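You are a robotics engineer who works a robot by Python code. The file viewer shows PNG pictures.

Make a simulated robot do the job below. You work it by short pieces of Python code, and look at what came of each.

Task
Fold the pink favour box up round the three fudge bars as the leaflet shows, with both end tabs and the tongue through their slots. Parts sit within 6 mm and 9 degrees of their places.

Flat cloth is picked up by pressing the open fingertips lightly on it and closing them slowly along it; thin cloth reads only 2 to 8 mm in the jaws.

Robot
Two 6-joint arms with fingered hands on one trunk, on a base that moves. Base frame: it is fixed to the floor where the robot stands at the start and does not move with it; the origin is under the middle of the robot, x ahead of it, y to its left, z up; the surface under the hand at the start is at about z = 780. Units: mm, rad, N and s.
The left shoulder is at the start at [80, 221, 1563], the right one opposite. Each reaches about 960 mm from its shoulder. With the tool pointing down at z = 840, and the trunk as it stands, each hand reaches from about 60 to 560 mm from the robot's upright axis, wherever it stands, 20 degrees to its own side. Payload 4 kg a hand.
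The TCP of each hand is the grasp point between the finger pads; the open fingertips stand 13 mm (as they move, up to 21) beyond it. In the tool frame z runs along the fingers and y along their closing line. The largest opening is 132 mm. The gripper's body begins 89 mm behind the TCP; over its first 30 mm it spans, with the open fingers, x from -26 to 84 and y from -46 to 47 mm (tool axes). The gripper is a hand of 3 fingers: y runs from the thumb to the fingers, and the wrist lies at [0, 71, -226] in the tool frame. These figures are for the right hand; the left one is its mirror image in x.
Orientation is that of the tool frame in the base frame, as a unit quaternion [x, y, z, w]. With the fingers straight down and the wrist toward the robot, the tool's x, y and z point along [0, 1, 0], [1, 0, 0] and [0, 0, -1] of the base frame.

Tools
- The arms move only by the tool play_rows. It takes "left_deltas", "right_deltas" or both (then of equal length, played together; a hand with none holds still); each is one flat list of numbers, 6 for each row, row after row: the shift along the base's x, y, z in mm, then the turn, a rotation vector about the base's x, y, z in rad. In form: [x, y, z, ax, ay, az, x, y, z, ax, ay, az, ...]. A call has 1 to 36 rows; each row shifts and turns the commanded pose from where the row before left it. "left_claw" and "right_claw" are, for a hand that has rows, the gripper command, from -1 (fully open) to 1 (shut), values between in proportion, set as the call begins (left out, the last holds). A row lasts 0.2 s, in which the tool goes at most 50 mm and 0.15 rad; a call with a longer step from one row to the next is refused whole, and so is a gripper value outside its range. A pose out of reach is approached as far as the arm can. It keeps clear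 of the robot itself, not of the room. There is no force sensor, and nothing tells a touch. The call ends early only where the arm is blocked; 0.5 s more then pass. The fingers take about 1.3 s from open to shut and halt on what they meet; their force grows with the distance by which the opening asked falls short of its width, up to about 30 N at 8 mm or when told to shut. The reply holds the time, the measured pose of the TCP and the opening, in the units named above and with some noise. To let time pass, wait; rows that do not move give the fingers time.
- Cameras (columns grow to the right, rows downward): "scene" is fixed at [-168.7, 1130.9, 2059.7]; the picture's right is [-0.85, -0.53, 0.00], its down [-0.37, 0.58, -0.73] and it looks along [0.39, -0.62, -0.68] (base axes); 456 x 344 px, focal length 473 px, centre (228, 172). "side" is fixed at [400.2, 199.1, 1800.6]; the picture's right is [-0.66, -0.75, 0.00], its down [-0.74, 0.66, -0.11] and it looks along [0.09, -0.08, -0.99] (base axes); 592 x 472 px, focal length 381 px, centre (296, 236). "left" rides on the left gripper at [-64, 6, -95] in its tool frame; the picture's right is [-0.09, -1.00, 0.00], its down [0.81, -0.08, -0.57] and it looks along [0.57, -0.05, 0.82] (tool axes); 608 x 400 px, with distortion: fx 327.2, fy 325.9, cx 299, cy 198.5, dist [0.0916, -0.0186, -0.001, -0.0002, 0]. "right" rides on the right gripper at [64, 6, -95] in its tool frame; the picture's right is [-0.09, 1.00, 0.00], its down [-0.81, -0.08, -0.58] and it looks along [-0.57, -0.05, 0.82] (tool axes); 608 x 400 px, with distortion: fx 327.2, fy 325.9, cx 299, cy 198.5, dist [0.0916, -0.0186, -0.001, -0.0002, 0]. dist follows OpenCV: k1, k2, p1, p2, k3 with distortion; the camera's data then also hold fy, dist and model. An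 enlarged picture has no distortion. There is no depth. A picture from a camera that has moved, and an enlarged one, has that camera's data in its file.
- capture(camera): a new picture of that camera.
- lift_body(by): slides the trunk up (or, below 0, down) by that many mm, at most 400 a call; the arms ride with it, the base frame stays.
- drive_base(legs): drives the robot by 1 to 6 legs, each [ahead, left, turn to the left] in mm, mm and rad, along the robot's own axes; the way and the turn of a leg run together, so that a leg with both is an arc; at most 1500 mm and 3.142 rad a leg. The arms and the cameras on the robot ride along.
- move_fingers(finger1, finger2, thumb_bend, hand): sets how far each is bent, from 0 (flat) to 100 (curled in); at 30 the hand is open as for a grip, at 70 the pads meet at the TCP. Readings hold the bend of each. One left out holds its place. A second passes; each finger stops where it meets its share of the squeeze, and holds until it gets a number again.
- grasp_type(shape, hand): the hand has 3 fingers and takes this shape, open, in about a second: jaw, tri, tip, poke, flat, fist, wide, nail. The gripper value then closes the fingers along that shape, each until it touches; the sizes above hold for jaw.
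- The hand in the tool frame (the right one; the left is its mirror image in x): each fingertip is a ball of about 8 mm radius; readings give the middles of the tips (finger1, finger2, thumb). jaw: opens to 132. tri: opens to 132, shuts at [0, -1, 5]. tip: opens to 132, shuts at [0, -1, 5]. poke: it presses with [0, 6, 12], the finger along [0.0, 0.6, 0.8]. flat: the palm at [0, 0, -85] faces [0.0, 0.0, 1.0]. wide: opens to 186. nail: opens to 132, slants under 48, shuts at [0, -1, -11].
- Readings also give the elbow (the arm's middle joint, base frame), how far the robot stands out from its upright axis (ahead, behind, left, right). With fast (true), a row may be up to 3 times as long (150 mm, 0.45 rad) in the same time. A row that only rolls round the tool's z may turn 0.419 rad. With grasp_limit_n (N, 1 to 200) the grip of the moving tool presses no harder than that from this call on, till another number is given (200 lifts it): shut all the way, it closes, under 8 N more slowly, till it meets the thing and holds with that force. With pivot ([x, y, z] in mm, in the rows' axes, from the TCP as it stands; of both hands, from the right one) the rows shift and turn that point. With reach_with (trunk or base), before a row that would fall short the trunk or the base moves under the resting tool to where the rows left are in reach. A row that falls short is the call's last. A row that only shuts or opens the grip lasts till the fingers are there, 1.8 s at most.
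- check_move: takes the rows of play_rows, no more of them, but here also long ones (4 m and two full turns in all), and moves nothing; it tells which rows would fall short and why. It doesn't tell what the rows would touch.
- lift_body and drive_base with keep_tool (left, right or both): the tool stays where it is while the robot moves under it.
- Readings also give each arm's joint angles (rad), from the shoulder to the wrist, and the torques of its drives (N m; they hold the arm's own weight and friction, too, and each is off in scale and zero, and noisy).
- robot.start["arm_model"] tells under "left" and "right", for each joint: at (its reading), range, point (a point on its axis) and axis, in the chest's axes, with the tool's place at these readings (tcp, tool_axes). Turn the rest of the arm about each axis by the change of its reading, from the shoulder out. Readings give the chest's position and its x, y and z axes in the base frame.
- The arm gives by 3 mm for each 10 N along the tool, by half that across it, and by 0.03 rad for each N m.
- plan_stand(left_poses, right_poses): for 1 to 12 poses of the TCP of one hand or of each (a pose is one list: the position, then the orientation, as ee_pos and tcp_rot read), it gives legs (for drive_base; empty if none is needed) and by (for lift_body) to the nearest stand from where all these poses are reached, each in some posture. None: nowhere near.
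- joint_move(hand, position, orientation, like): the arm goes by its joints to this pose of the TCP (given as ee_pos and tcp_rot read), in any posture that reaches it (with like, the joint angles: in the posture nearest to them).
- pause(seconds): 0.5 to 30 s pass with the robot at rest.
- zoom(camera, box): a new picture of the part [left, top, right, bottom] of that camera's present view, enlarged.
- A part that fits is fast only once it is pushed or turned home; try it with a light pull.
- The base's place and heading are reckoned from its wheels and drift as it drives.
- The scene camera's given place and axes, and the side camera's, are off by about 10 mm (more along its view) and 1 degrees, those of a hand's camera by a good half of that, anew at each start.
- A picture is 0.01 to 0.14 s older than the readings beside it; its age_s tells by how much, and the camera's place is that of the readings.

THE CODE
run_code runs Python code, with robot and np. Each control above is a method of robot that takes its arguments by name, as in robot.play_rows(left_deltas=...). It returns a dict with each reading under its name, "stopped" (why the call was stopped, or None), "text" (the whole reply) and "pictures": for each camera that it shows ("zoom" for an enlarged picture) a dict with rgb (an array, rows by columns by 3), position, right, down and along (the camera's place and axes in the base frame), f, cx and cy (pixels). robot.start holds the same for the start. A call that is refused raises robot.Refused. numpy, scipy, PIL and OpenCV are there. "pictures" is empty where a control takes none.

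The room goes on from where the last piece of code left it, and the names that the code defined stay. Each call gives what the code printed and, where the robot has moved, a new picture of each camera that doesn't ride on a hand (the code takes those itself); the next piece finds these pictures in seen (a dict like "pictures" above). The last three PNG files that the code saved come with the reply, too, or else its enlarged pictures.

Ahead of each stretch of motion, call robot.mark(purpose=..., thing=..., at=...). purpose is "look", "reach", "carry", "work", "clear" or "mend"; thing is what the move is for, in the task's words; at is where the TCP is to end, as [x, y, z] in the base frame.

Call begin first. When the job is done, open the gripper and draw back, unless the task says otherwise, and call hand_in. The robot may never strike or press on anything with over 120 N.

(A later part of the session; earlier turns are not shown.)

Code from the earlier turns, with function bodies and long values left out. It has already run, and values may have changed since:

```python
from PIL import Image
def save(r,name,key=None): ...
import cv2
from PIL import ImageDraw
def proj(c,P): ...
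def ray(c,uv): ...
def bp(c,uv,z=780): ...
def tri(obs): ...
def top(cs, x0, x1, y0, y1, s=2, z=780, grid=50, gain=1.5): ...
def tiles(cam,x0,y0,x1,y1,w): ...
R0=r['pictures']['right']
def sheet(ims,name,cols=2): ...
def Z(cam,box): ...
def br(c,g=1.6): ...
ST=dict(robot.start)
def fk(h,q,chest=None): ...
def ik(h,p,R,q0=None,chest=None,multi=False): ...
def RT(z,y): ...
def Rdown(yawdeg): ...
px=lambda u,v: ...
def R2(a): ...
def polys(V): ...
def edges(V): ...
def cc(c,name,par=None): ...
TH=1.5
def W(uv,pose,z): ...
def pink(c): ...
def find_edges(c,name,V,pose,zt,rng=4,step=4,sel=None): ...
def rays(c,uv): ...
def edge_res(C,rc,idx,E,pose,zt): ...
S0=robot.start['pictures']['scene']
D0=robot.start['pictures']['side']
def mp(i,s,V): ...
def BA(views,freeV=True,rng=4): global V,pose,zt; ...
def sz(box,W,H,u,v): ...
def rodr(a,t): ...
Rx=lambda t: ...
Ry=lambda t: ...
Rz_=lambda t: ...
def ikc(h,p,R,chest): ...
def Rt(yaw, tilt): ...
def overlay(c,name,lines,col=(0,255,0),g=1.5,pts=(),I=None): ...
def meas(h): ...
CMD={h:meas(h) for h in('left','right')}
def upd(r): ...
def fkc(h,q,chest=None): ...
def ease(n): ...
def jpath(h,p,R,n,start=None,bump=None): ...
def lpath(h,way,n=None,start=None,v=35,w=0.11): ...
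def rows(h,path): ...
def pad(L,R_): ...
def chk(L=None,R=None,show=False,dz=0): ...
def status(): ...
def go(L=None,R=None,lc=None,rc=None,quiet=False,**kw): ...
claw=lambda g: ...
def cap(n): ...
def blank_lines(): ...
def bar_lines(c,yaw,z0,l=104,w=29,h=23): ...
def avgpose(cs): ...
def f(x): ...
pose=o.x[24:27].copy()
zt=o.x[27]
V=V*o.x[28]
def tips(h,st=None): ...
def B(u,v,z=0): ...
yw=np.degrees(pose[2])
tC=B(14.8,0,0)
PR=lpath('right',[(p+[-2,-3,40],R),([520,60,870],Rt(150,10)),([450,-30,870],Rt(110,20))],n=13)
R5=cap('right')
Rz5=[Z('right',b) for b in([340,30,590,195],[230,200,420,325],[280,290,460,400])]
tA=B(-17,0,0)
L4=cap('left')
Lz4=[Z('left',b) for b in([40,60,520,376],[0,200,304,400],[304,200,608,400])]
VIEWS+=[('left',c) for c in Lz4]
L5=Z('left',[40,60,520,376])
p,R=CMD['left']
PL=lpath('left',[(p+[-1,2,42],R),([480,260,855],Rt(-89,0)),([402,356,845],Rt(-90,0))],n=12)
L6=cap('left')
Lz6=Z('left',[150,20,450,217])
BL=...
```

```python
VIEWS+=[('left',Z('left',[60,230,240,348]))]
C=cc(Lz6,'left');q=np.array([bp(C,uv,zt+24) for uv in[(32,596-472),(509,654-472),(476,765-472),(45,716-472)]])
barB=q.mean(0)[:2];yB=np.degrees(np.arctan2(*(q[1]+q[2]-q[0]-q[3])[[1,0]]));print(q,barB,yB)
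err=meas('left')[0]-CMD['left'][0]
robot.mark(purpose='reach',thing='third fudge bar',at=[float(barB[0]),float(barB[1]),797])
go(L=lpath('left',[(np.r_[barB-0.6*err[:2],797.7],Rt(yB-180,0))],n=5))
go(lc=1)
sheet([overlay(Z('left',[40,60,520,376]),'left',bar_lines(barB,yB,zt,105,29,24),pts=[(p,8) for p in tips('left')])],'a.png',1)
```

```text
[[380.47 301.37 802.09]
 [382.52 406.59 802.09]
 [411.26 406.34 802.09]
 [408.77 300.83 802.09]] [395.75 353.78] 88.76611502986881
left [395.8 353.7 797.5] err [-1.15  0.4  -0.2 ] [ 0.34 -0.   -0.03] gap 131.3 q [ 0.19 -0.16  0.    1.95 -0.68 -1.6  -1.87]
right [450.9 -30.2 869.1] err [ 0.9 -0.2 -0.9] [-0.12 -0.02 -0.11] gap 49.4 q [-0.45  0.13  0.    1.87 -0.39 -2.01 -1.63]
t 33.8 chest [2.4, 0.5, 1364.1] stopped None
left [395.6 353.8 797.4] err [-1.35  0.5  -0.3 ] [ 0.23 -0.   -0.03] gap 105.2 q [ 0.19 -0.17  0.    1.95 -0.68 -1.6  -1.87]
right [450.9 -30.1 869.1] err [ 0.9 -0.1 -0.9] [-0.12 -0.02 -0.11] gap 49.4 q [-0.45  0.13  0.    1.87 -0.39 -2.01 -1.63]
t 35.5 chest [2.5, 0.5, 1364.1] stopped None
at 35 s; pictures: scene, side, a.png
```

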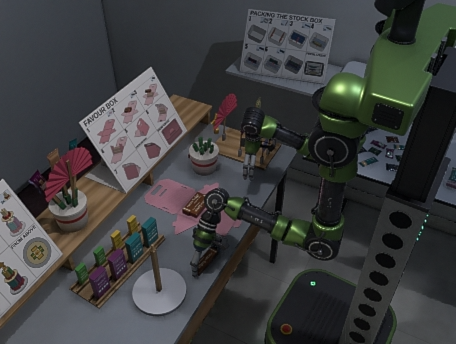

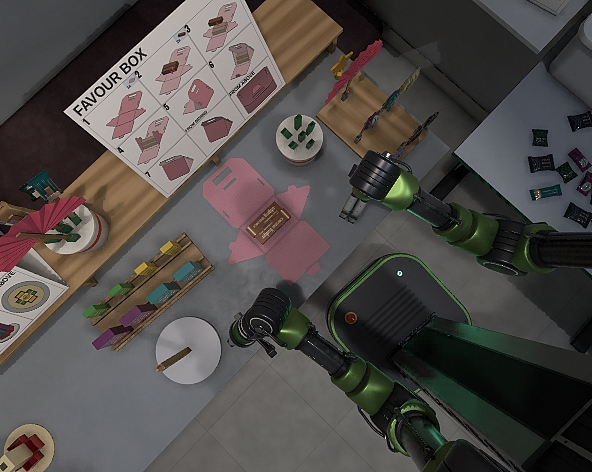

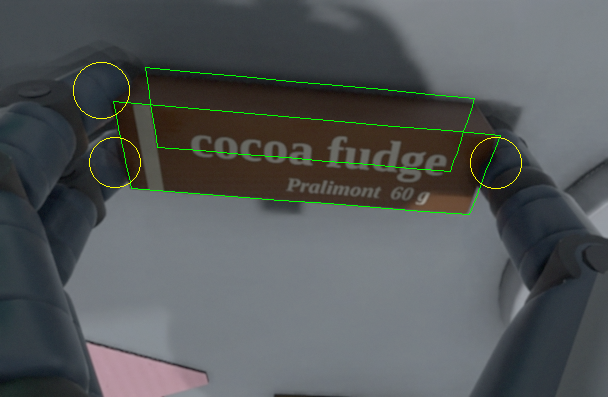

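```python
tB=B(0.3,-0.5,0)
PL=lpath('left',[([402,347,828],Rt(-91,0)),([480,255,845],Rt(-89,0)),([tB[0]+1,tB[1]-1.2,835],Rt(-90+yw,0))],n=12)
chk(L=PL)
robot.mark(purpose='carry',thing='third fudge bar',at=[float(tB[0]),float(tB[1]),823])
go(L=PL)
p,_=meas('left')
L7=Z('left',[40,60,520,376]);R7=Z('right',[300,180,520,325]);S7=Z('scene',[160,170,236,227])
BL=bar_lines(B(-14.5,0),90+yw,zt+TH,105,29,24)+bar_lines(B(14.8,0),90+yw,zt+TH,105,29,24)+bar_lines(B(0,0),90+yw,p[2]-19.3,105,29,24)
sheet([overlay(L7,'left',BL[4:]+blank_lines()),overlay(R7,'right',BL),overlay(S7,'scene',BL),br(R7)],'a.png')
```

```text
left 12 max step 36.7 0.009 D 597
  qmin [-0.27 -0.14  0.    1.4  -0.74 -1.95 -1.91] qmax [ 0.19  0.37  0.    2.   -0.68 -1.64 -1.45]
every row is in reach
left fingertips at the last pose, as now bent (base frame): [[558.0, 91.0, 829.0], [582.0, 92.0, 829.0], [563.0, 212.0, 830.0]]
left [567.  151.3 834.6] err [-0.86 -0.66 -0.4 ] [-0.01  0.34 -0.08] gap 102.7 q [-0.28  0.36  0.    1.43 -0.71 -1.95 -1.45]
right [450.9 -30.6 869. ] err [ 0.9 -0.6 -1. ] [-0.12 -0.02 -0.11] gap 49.4 q [-0.45  0.13  0.    1.87 -0.39 -2.01 -1.63]
t 38.8 chest [2.6, 1.2, 1365.1] stopped None
at 39 s; pictures: scene, side, a.png
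```

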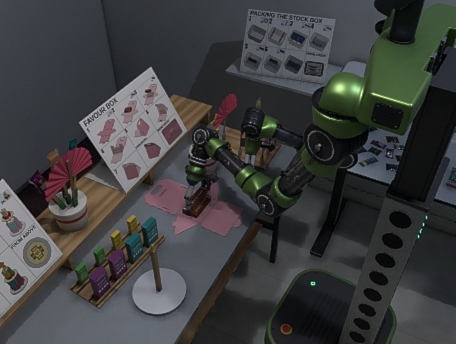

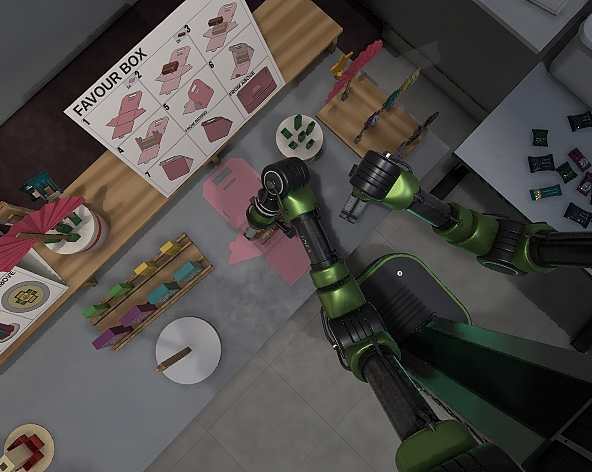

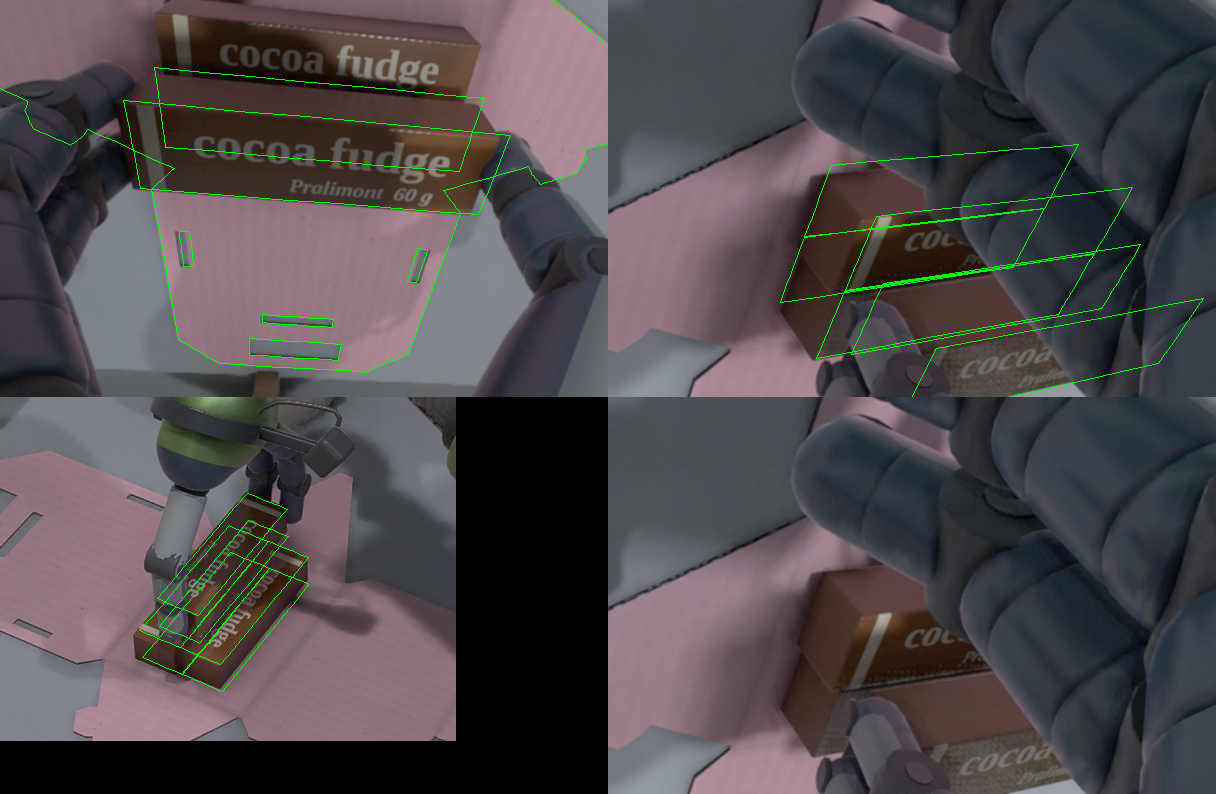

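```python
VIEWS+=[('left',Z('left',[120,220,400,400]))]
p,R=CMD['left']
robot.mark(purpose='carry',thing='third fudge bar',at=[567,153,823])
go(L=lpath('left',[(p+[0,2,-6],R),(p+[0,2,-11.6],R)],n=3))
robot.mark(purpose='clear',thing='third fudge bar',at=[567,155,860])
go(lc=-1)
p,R=CMD['left']
PL=lpath('left',[(p+[-2,3,35],Rt(-86,2)),([548,235,872],Rt(-82,14)),([545,280,855],Rt(-78,25))],n=10)
PR=[CMD['right']]*3+lpath('right',[([555,18,855],Rt(86,25))],n=7)
chk(PL,PR)
robot.mark(purpose='reach',thing='end flaps of the favour box',at=[545,280,855])
go(PL,PR)
L8=cap('left');R8=cap('right')
BL=bar_lines(B(-14.5,0),90+yw,zt+TH,105,29,24)+bar_lines(B(14.8,0),90+yw,zt+TH,105,29,24)+bar_lines(B(0,0),90+yw,zt+TH+24,105,29,24)
sheet([overlay(L8,'left',blank_lines()),overlay(R8,'right',blank_lines()),overlay(Z('side',[230,180,330,260]),'side',BL),br(Z('scene',[130,140,260,238]))],'a.png')
```

```text
left [566.6 153.6 822.9] err [-1.26 -0.36 -0.5 ] [-0.01  0.34 -0.08] gap 102.7 q [-0.27  0.35  0.    1.4  -0.7  -1.92 -1.44]
right [450.9 -30.5 869. ] err [ 0.9 -0.5 -1. ] [-0.12 -0.02 -0.11] gap 49.4 q [-0.45  0.13  0.    1.87 -0.39 -2.01 -1.63]
t 40.0 chest [2.6, 1.3, 1365.1] stopped None
left [566.8 153.3 823.2] err [-1.06 -0.66 -0.2 ] [-0.01  0.23 -0.08] gap 130.6 q [-0.27  0.35  0.    1.4  -0.7  -1.92 -1.44]
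right [450.9 -30.5 869. ] err [ 0.9 -0.5 -1. ] [-0.12 -0.02 -0.11] gap 49.4 q [-0.45  0.13  0.    1.87 -0.39 -2.01 -1.63]
t 41.2 chest [2.5, 1.2, 1365.1] stopped None
left 10 max step 29.7 0.07 D 595
  qmin [-0.27  0.26  0.    1.41 -0.7  -1.99 -1.64] qmax [ 0.19  0.37  0.    1.68 -0.28 -1.9  -1.45]
right 10 max step 21.9 0.081 D 587
  qmin [-0.45  0.14  0.    1.45 -0.38 -2.   -1.63] qmax [-0.41  0.4   0.    1.85 -0.25 -1.96 -1.17]
every row is in reach
left fingertips at the last pose, as now bent (base frame): [[547.0, 210.0, 881.0], [570.0, 215.0, 881.0], [530.0, 345.0, 819.0]]
right fingertips at the last pose, as now bent (base frame): [[545.0, 51.0, 863.0], [569.0, 48.0, 862.0], [553.0, -11.0, 835.0]]
left [545.1 280.8 853.2] err [ 0.1  0.8 -1.8] [0.24 0.12 0.1 ] gap 130.6 q [ 0.19  0.25  0.    1.67 -0.28 -1.9  -1.65]
right [555.8  17.5 853.9] err [ 0.8 -0.5 -1.1] [0.07 0.06 0.02] gap 49.4 q [-0.41  0.38  0.    1.47 -0.25 -1.97 -1.17]
t 44.5 chest [3.5, 1.5, 1364.1] stopped None
at 44 s; pictures: scene, side, a.png
```

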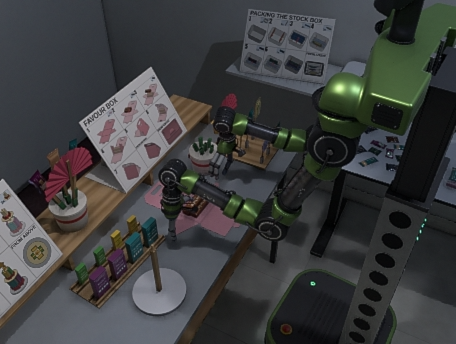

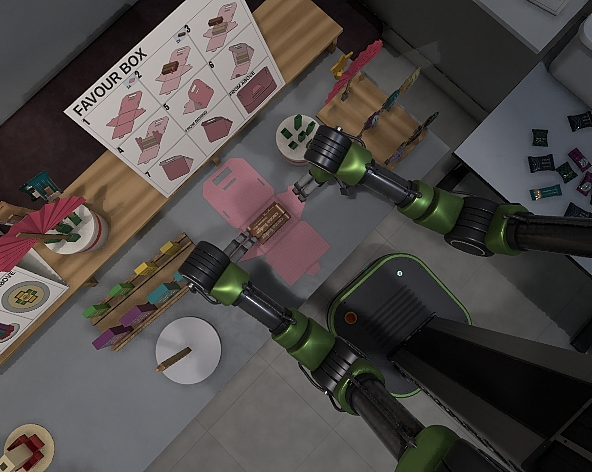

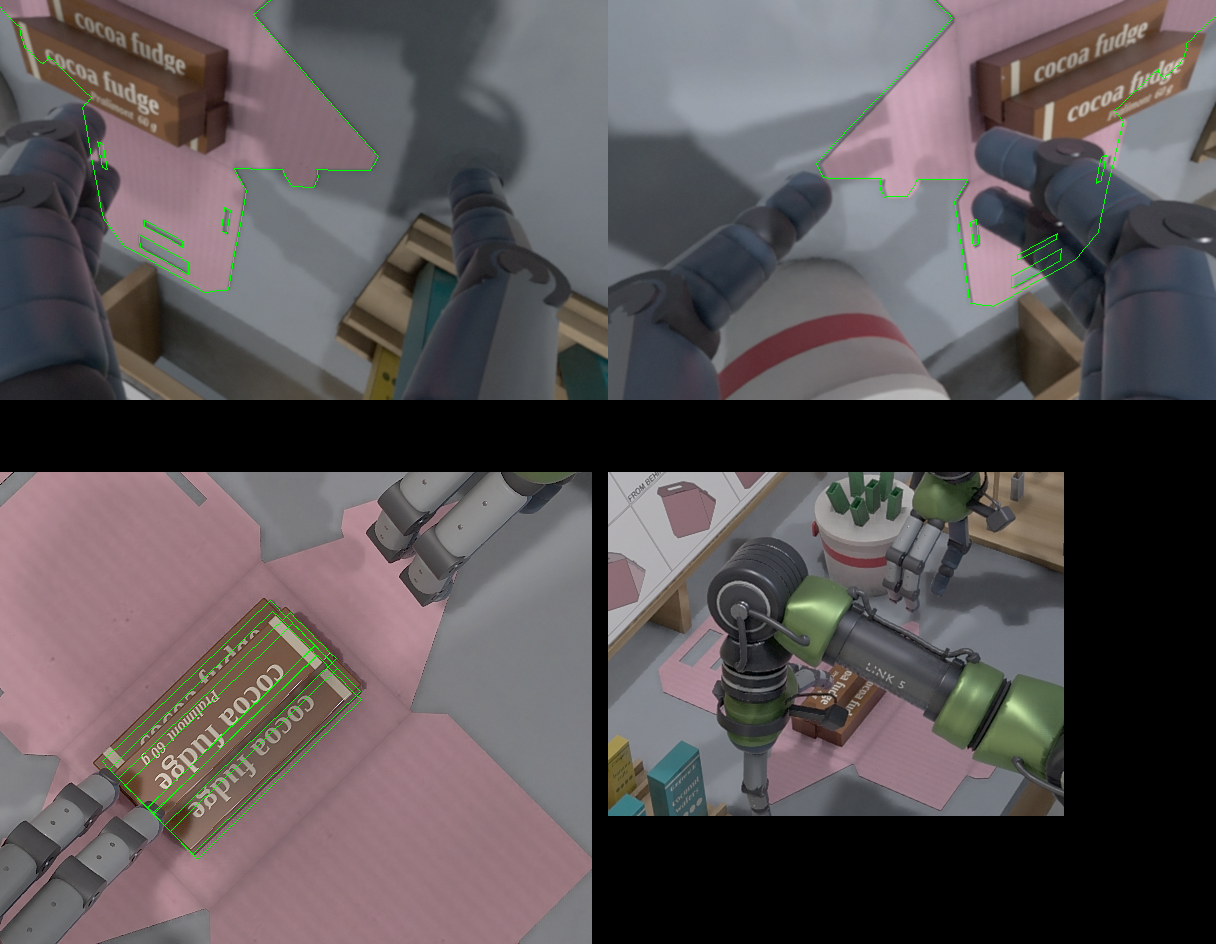

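```python
VIEWS+=[('left',Z('left',[220,0,420,200])),('left',Z('left',[100,160,320,305])),('right',Z('right',[190,0,400,210])),('right',Z('right',[320,170,530,310]))]
robot.mark(purpose='reach',thing='end flaps of the favour box',at=[545,280,855])
upd(robot.grasp_type(shape='nail',hand='left'));upd(robot.grasp_type(shape='nail',hand='right'))
print(ST['left_fingertips'],ST['right_fingertips'])
r=go(lc=claw(36),rc=claw(36),grasp_limit_n=5)
print(r['text'])
L9=cap('left');R9=cap('right')
sheet([overlay(L9,'left',[],pts=[(p,8) for p in tips('left')],g=2),overlay(R9,'right',[],pts=[(p,8) for p in tips('right')],g=2),br(Z('left',[200,110,440,268]),2.2),br(Z('right',[160,110,400,268]),2.2)],'a.png')
```

```text
[[-12.1, 74.0, 3.9], [12.1, 74.0, 5.1], [0.9, -75.1, 4.2]] [[12.6, 73.4, 5.9], [-12.4, 70.3, 6.6], [-0.3, -73.7, 4.5]]
left [545.1 280.7 853.2] err [ 0.1  0.7 -1.8] [0.24 0.12 0.1 ] gap 35.8 q [ 0.19  0.25  0.    1.67 -0.28 -1.9  -1.65]
right [555.8  17.5 853.8] err [ 0.8 -0.5 -1.2] [0.07 0.06 0.02] gap 36.1 q [-0.41  0.38  0.    1.47 -0.25 -1.97 -1.17]
t 48.7 chest [3.5, 1.5, 1364.1] stopped None
time_s: 48.7
left_ee_pos: [545.1, 280.7, 853.2]
left_tcp_rot: [0.971, 0.103, 0.022, 0.213]
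left_finger_gap: 35.8
left_shape: nail
left_bend: [64.0, 64.0, 48.0]
left_fingertips: [[-12.0, 25.6, -10.8], [11.8, 26.3, -11.0], [0.6, -27.2, -12.1]]
left_joint angles: [0.192, 0.248, 0.0, 1.667, -0.283, -1.904, -1.648]
left_joint torques: [2.1, 14.13, 1.31, 5.53, -0.12, 0.07, 0.41]
left_elbow: [206.1, 245.1, 1010.7]
right_ee_pos: [555.8, 17.5, 853.8]
right_tcp_rot: [0.034, 0.976, 0.217, 0.007]
right_finger_gap: 36.1
right_shape: nail
right_bend: [64.0, 64.0, 48.0]
right_fingertips: [[11.7, 26.3, -11.4], [-12.5, 26.2, -10.8], [-0.2, -27.1, -11.3]]
right_joint angles: [-0.414, 0.382, 0.0, 1.471, -0.251, -1.965, -1.171]
right_joint torques: [-0.76, 16.25, 0.32, 5.94, -0.24, 0.06, -0.2]
right_elbow: [244.2, -149.4, 1032.3]
left joints allow a turn about the tool's z of: [1.396, -0.175]
right joints allow a turn about the tool's z of: [0.0, -1.92]
trunk travel left (down, up): [-615.0, 225.0]
robot x, y, heading: [2.1, 1.2, -0.003]
stands out: [604.0, 290.0, 381.0, 314.0]
chest position: [3.5, 1.5, 1364.1]
chest axes: [[1.0, 0.0, -0.0026], [0.0, 1.0, -0.0007], [0.0026, 0.0007, 1.0]]
at 49 s; pictures: scene, side, a.png
```

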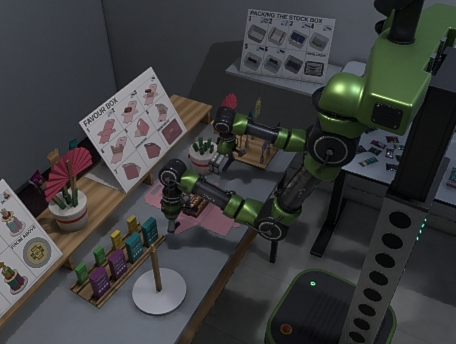

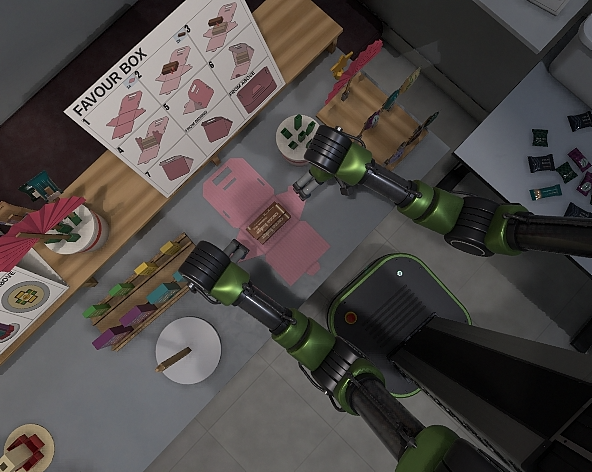

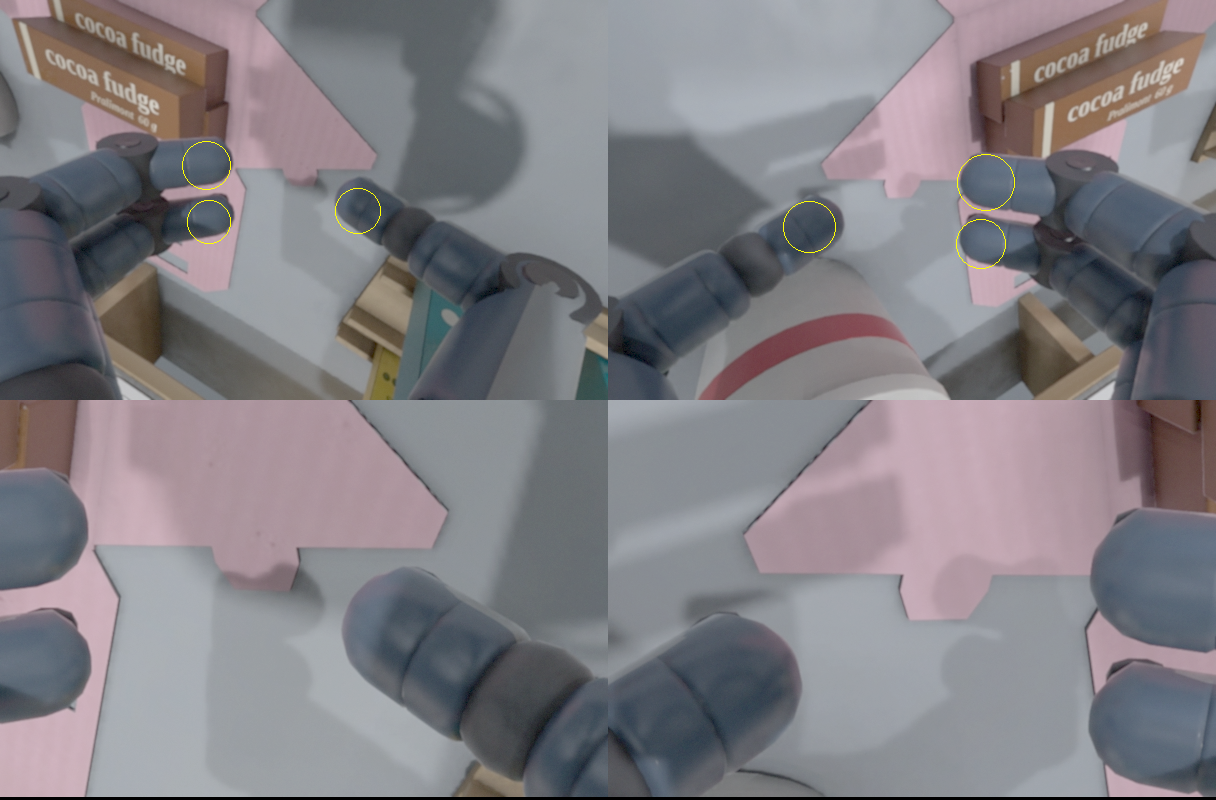

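```python
def planeview(cs,o,eu,ev,u0,u1,v0,v1,s=6,grid=10,g=2.2):
    Wd=int((u1-u0)*s);Hd=int((v1-v0)*s);U=u0+(np.arange(Wd)+.5)/s;Vv=v0+(np.arange(Hd)+.5)/s
    P=np.asarray(o)+U[None,:,None]*np.asarray(eu)+Vv[:,None,None]*np.asarray(ev);out=np.zeros((Hd,Wd,3),np.uint8)
    for c in ([cs] if isinstance(cs,dict) else cs):
        uv=proj(c,P).astype(np.float32);h,w=c['rgb'].shape[:2];d=P-c['position']
        im=cv2.remap(c['rgb'],uv[...,0]-.5,uv[...,1]-.5,cv2.INTER_CUBIC);m=(uv[...,0]>1)&(uv[...,0]<w-1)&(uv[...,1]>1)&(uv[...,1]<h-1)&(d@c['along']>.55*np.linalg.norm(d,axis=-1));out[m]=im[m]
    I=Image.fromarray(br(out,g));D=ImageDraw.Draw(I)
    if grid:
      for u in np.arange(np.ceil(u0/grid)*grid,u1,grid):
        D.text(((u-u0)*s,2),str(int(u)),fill=(255,255,0))
        for v in np.arange(np.ceil(v0/grid)*grid,v1,grid):
            a,b=(u-u0)*s,(v-v0)*s;D.line([a-2,b,a+2,b],fill=(0,255,0));D.line([a,b-2,a,b+2],fill=(0,255,0))
      for v in np.arange(np.ceil(v0/grid)*grid,v1,grid): D.text((2,(v-v0)*s),str(int(v)),fill=(255,255,0))
    return I
p,R=meas('right');cs=[cc(c,'right') for c in[R9,Z('right',[0,180,260,351]),Z('right',[330,130,608,313])]]
a=planeview(cs,p,R[:,1],R[:,2],-90,0,-70,10);b=planeview(cs,p+R[:,0]*12,R[:,1],R[:,2],0,90,-70,10)
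b2=planeview(cs,p+R[:,0]*21,R[:,1],R[:,2],0,90,-70,10)
sheet([a,b,b2],'a.png')
def zat(n,P,wd):
    c={'scene':S0,'side':D0}.get(n) or cap(n);uv=proj(cc(c,n),P);h,w=c['rgb'].shape[:2];hd=wd*h/w
    x=np.clip(uv[0]-wd/2,0,w-wd);y=np.clip(uv[1]-hd/2,0,h-hd);return Z(n,[x,y,x+wd,y+hd])
sheet([br(zat('scene',tips('right').mean(0),40),2),br(zat('side',tips('right').mean(0),50),2),br(zat('scene',tips('left')[2],40),2),br(zat('side',tips('left')[0],50),2)],'b.png')
sheet([br(zat('right',tips('right')[0],100),2.4),br(zat('right',tips('right')[1],100),2.4),br(zat('right',tips('right')[2],100),2.4),br(zat('left',tips('left')[1],100),2.4)],'c.png')
```

```text
at 49 s; pictures: a.png, b.png, c.png
```

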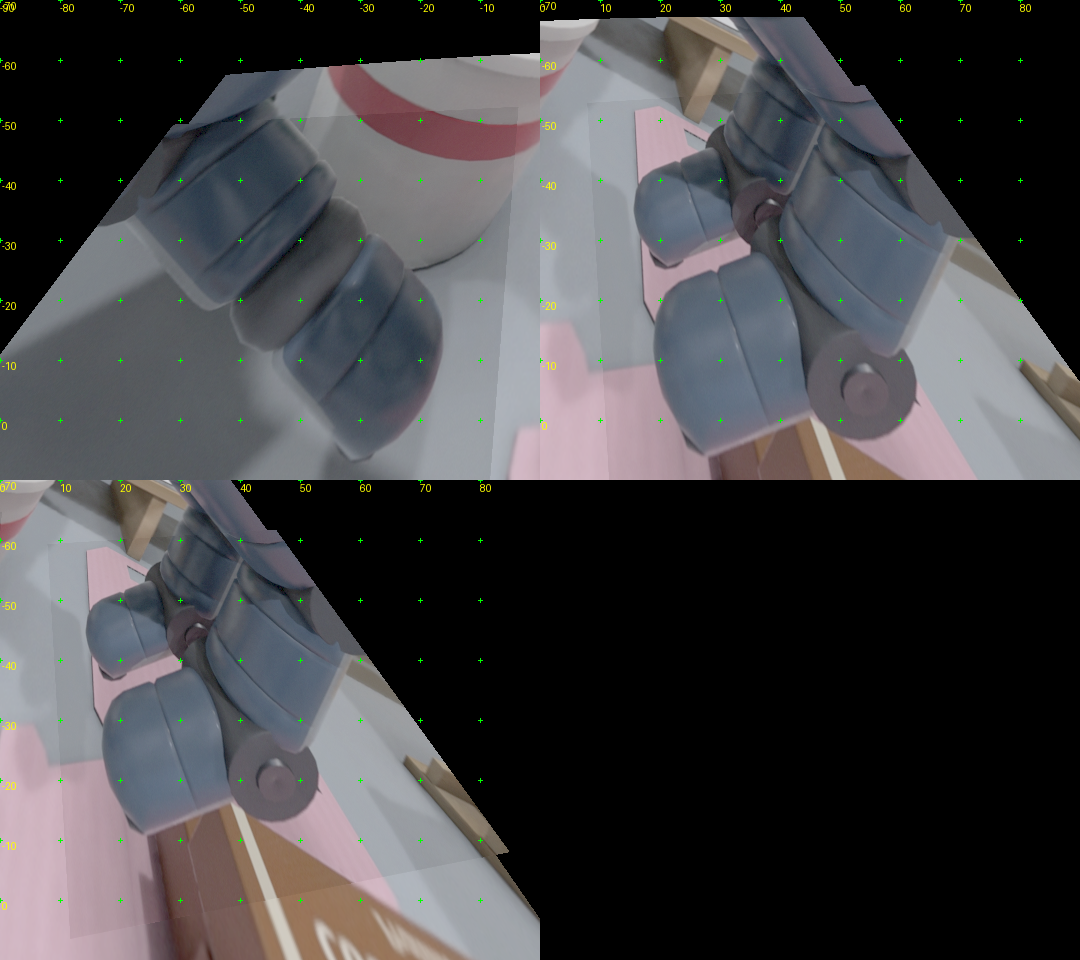

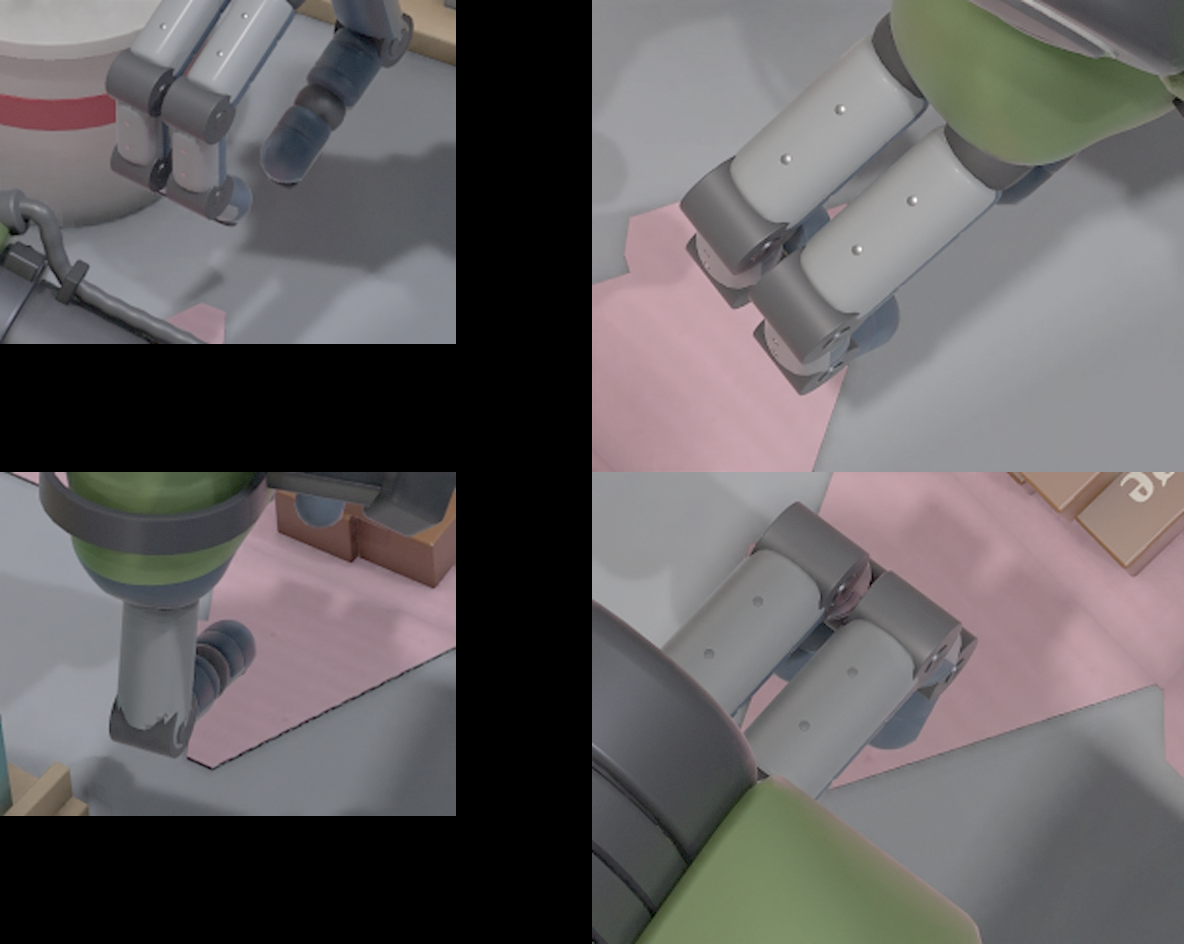

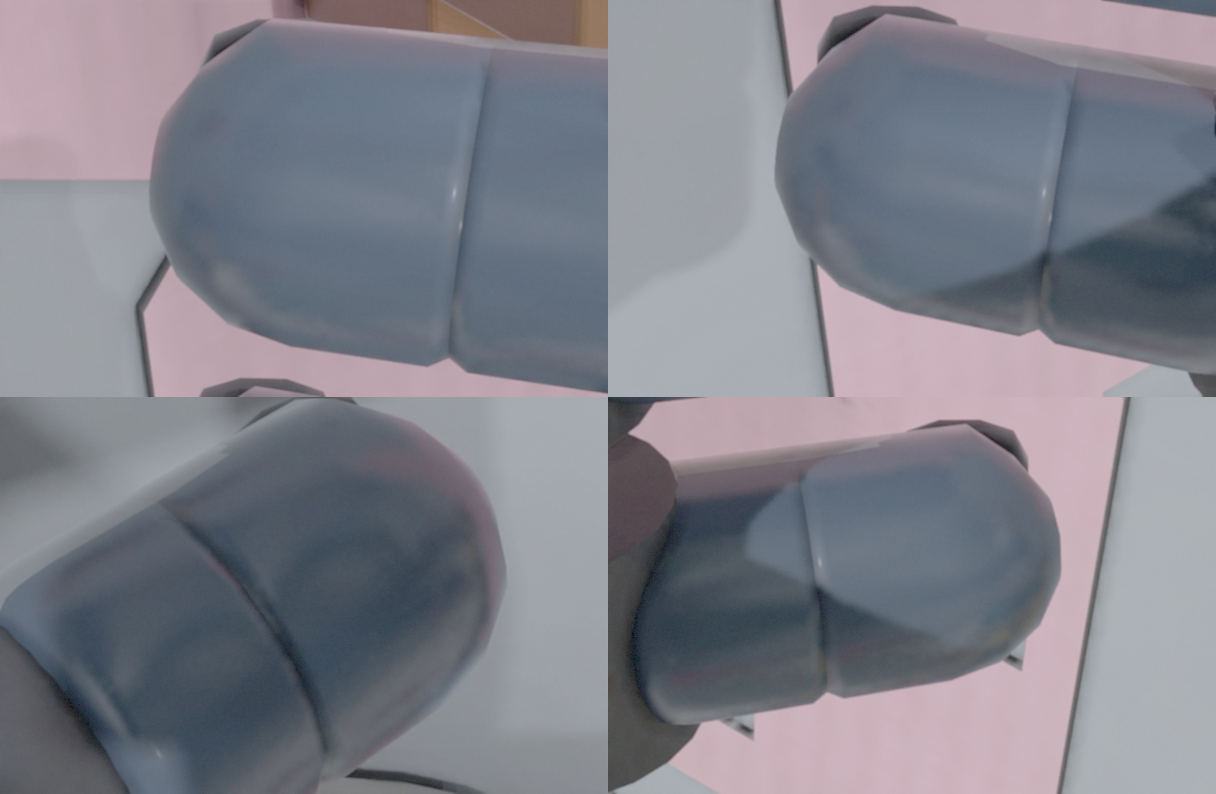

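```python
import time;t0=time.time()
Vs=V.copy()
BA(VIEWS,rng=2.5,freeV=False)
print(time.time()-t0)
p,R=meas('left')
top([cc(L8,'left')],500,700,230,430,4,z=zt+8,grid=10).save('a.png')
top([cc(c,'side') for c in tiles('side',170,215,260,290,100)],500,700,230,430,4,z=zt+10,grid=10).save('b.png')
print(B(0.3,151.7),B(0.3,-151.7));print(V)
```

```text
scene [  4.08  -3.01 -17.78] [ 1.01  0.34 -0.11] 305
side [-0.24 -3.76 -2.48] [ 0.17 -0.24 -0.26] 350
left [  4.42   5.8  -11.99] [ 0.05 -0.03 -0.38] 885
right [ 0.19 -1.78  2.93] [-0.06  0.42 -0.34] 708
pose [566.35 153.04] 3.363162770246513 zt 779.8092467323451 s 0.9992085304005013 cost 66.36740682277474 2405 sd [0.3  0.29 0.   0.89 0.  ]
[[-0.24 -0.19  0.06  0.41 -0.22  0.31]
 [ 0.65  0.02 -0.14 -0.63  0.52 -0.04]
 [-0.59 -0.02 -0.48 -0.08 -0.4   0.21]
 [ 0.08 -0.49 -0.33 -0.33  0.23 -0.06]
 [-0.62  1.33 -0.32 -0.3  -0.47 -0.28]
 [ 0.56  0.06  0.72  0.15  0.33 -0.19]
 [ 0.27 -0.57  0.35  0.81 -0.01 -0.16]
 [ 1.25 -0.18  0.54 -0.07  0.59 -0.45]
 [-0.32 -0.44  0.81  0.75 -0.17  0.31]
 [ 0.15  0.02 -0.36  0.24  0.31  0.16]
 [-1.31 -0.51 -0.72  0.04 -0.98  0.18]
 [ 0.48  0.21  0.03 -0.28  0.82 -0.12]
 [-0.25  0.85 -0.26 -0.72 -0.34 -0.27]]
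37.1926851272583
[557.75 304.5  779.81] [575.55   1.62 779.81]
[[ 210.37  -50.98]
 [ 185.15  -76.11]
 [  62.31  -76.1 ]
 [  49.11  -64.02]
 [  31.48  -99.53]
 [  35.31 -102.32]
 [  40.67 -108.97]
 [  33.64 -123.13]
 [  24.94 -124.07]
 [  20.45 -121.48]
 [   5.32 -151.69]
 [  -4.45 -152.15]
 [ -48.61  -63.99]
 [ -61.62  -75.98]
 [-158.6   -76.03]
 [-158.57  -21.46]
 [-169.27  -20.68]
 [-180.53  -14.05]
 [ 197.93  -29.89]
 [ 179.38  -29.71]
 [ 161.85  -21.94]
 [ 153.88  -22.1 ]
 [ 115.01  -60.25]
 [ 115.01  -65.75]
 [  88.63  -65.75]
 [  88.63  -60.25]]
at 49 s; pictures: a.png, b.png
```

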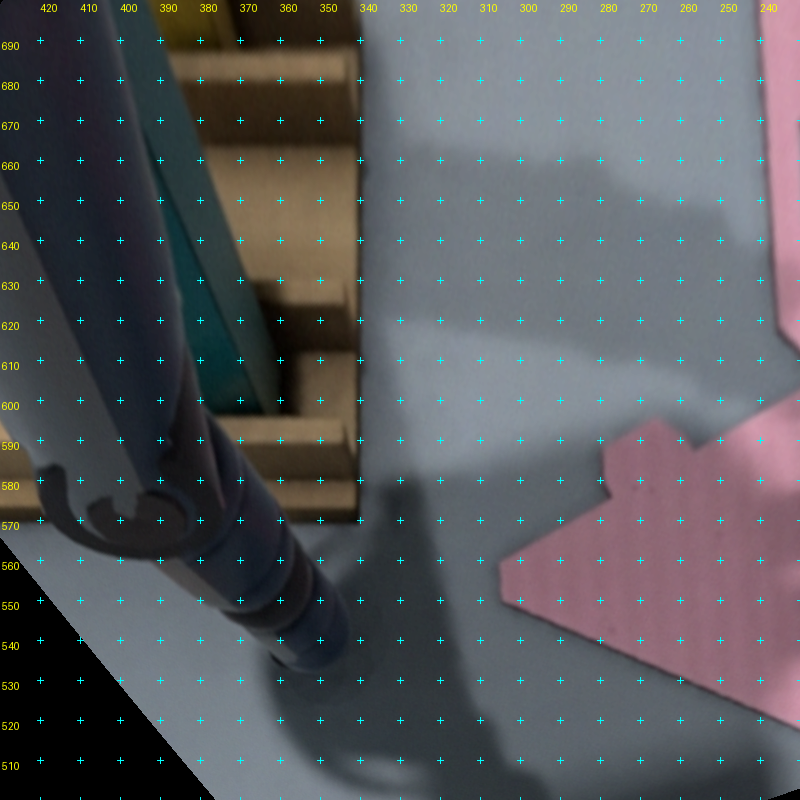

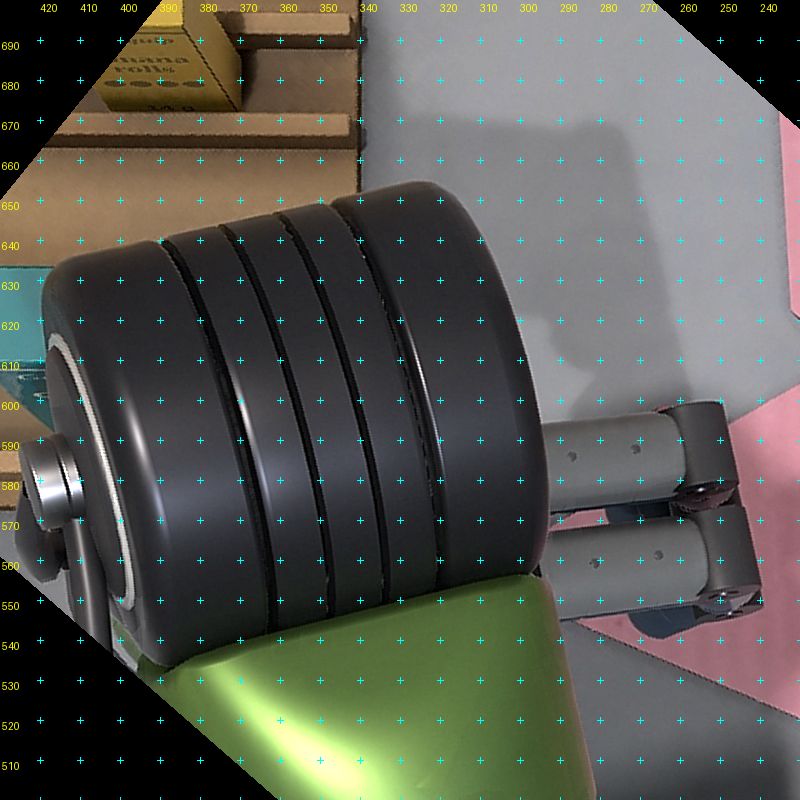

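```python
def circ(c,r,ax=[0,0,1]):
    ax=np.array(ax,float);a=np.cross(ax,[1,0.1,0]);a/=np.linalg.norm(a);b=np.cross(ax,a)
    t=np.linspace(0,2*np.pi,25);return np.array(c)+r*(np.cos(t)[:,None]*a+np.sin(t)[:,None]*b)
p,R=meas('right')
pot=[circ([662,-33,zt],45),circ([662,-33,886],58)]
hb=[circ(p+R@[0,0,-110],30,R[:,2]),circ(p+R@[0,10,-140],38,R[:,2])]
sheet([overlay(zat('scene',[620,-20,880],90),'scene',pot+hb),overlay(zat('side',[620,-20,900],110),'side',pot+hb),overlay(R0,'right',pot),overlay(R9,'right',pot)],'a.png')
```

```text
at 49 s; pictures: a.png
```

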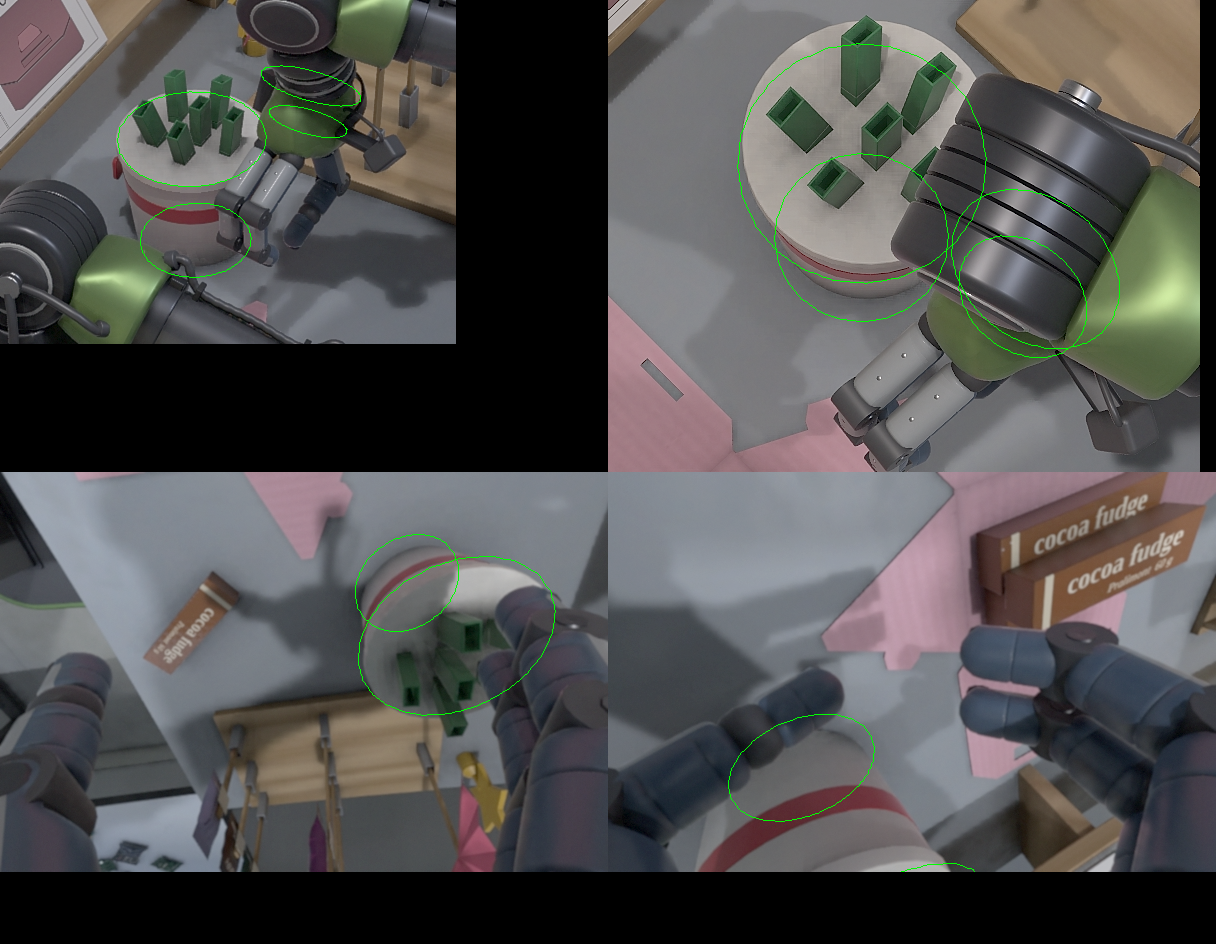

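```python
NT=np.array([0,-28.3,-1.0])
def at(P,R,N=NT): return (np.asarray(P,float)-R@N,R)
def nail(h,N=NT):
    p,R=meas(h);return p+R@N
def off(h): return meas(h)[0]-CMD[h][0]
HL,HR=-79,78
PL=lpath('left',[at(B(-3,160,18),Rt(HL,25)),at(B(0,158,4)-off('left'),Rt(HL,25))],n=7)
PR=lpath('right',[at(B(-4,-160,18),Rt(HR,25)),at(B(0,-158,4)-off('right'),Rt(HR,25))],n=7)
chk(PL,PR)
robot.mark(purpose='reach',thing='end flaps of the favour box',at=[float(x) for x in PL[-1][0]])
go(PL,PR)
def toB(P):
    P=np.asarray(P);return np.r_[(P[:2]-pose[:2])@R2(pose[2]),P[2]-zt]
def look(name='a.png',wd=130):
    ims=[]
    for h in('left','right'):
        print(h,'nail',toB(nail(h)),'thumb',ST[h+'_fingertips'][2],'tq',ST[h+'_joint torques'])
        ims.append(br(zat(h,nail(h),wd),2.2))
    ims+=[br(zat('scene',nail('left'),50),2),br(zat('scene',nail('right'),50),2)]
    sheet(ims,name)
look()
```

```text
left 7 max step 11.5 0.004 D 590
  qmin [ 0.19  0.26  0.    1.44 -0.28 -1.88 -1.64] qmax [ 0.2   0.29  0.    1.63 -0.26 -1.72 -1.61]
right 7 max step 12.1 0.033 D 633
  qmin [-0.41  0.4   0.    1.21 -0.25 -1.95 -1.15] qmax [-0.4   0.44  0.    1.43 -0.22 -1.8  -0.99]
every row is in reach
left fingertips at the last pose, as now bent (base frame): [[553.0, 264.0, 817.0], [576.0, 269.0, 817.0], [555.0, 314.0, 795.0]]
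right fingertips at the last pose, as now bent (base frame): [[572.0, 42.0, 815.0], [596.0, 37.0, 815.0], [574.0, -8.0, 794.0]]
left [560.3 285.5 794.8] err [-1.65  1.02 -1.86] [ 0.02  0.32 -0.02] gap 35.8 q [ 0.2   0.28  0.    1.46 -0.27 -1.73 -1.62]
right [580.5  21.7 791.9] err [ 0.26  0.38 -4.16] [0.1  0.17 0.05] gap 36.3 q [-0.4   0.43  0.    1.22 -0.22 -1.8  -0.99]
t 50.7 chest [3.6, 1.6, 1364.1] stopped None
left nail [ -1.78 158.43   3.98] thumb [0.6, -27.2, -12.1] tq [1.7, 15.48, 1.45, 5.03, -0.16, 0.1, 0.46]
right nail [  -0.5  -157.07    1.01] thumb [-0.5, -26.9, -11.2] tq [-0.39, 16.58, -0.04, 5.89, -0.29, 0.11, -0.18]
at 51 s; pictures: scene, side, a.png
```

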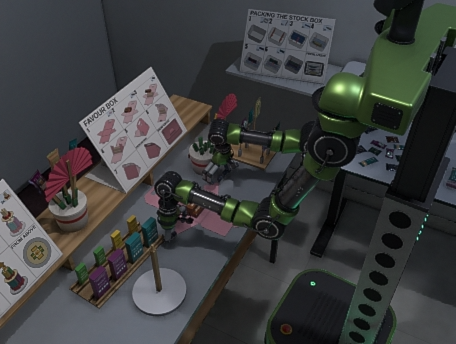

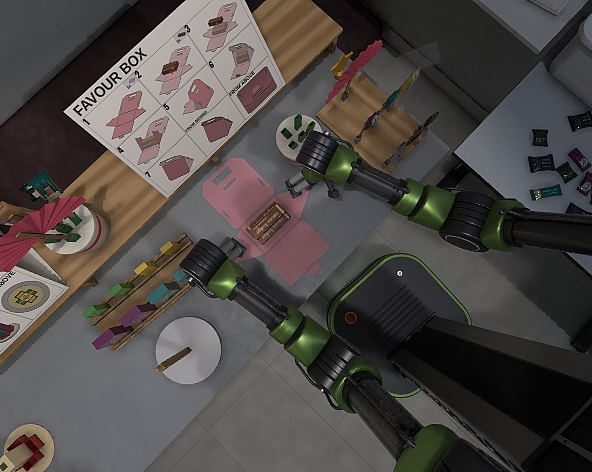

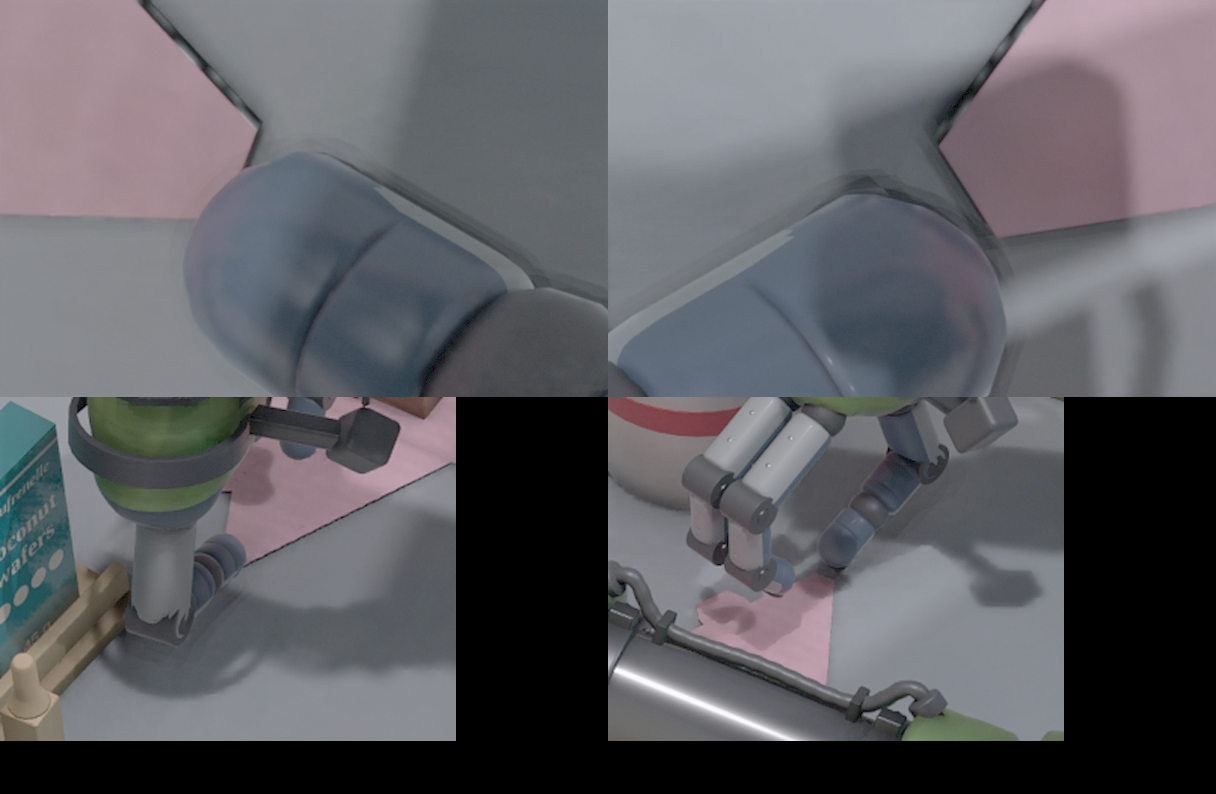

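```python
def mv(h,d,n=2): p,R=CMD[h];return lpath(h,[(p+np.asarray(d,float),R)],n=n)
def dB(u,v,z): return np.r_[R2(pose[2])@[u,v],z]
go(mv('left',dB(1.5,0,-5.5),3),mv('right',dB(0.5,0,-2.5),3))
look()
```

```text
left [561.5 284.5 789.2] err [-1.95 -0.07 -1.96] [0.03 0.21 0.  ] gap 35.8 q [ 0.2   0.28  0.    1.44 -0.27 -1.71 -1.61]
right [580.5  21.1 793.2] err [-0.24 -0.25 -0.36] [0.1  0.17 0.05] gap 36.3 q [-0.4   0.43  0.    1.22 -0.22 -1.8  -0.99]
t 51.7 chest [3.7, 1.6, 1364.1] stopped None
left nail [ -0.63 157.36  -1.63] thumb [0.6, -27.2, -12.1] tq [1.98, 15.16, 1.56, 5.02, -0.11, 0.11, 0.41]
right nail [  -0.53 -157.67    2.31] thumb [-0.5, -26.9, -11.2] tq [-0.83, 16.89, 0.13, 5.75, -0.23, 0.12, -0.2]
at 52 s; pictures: scene, side, a.png
```

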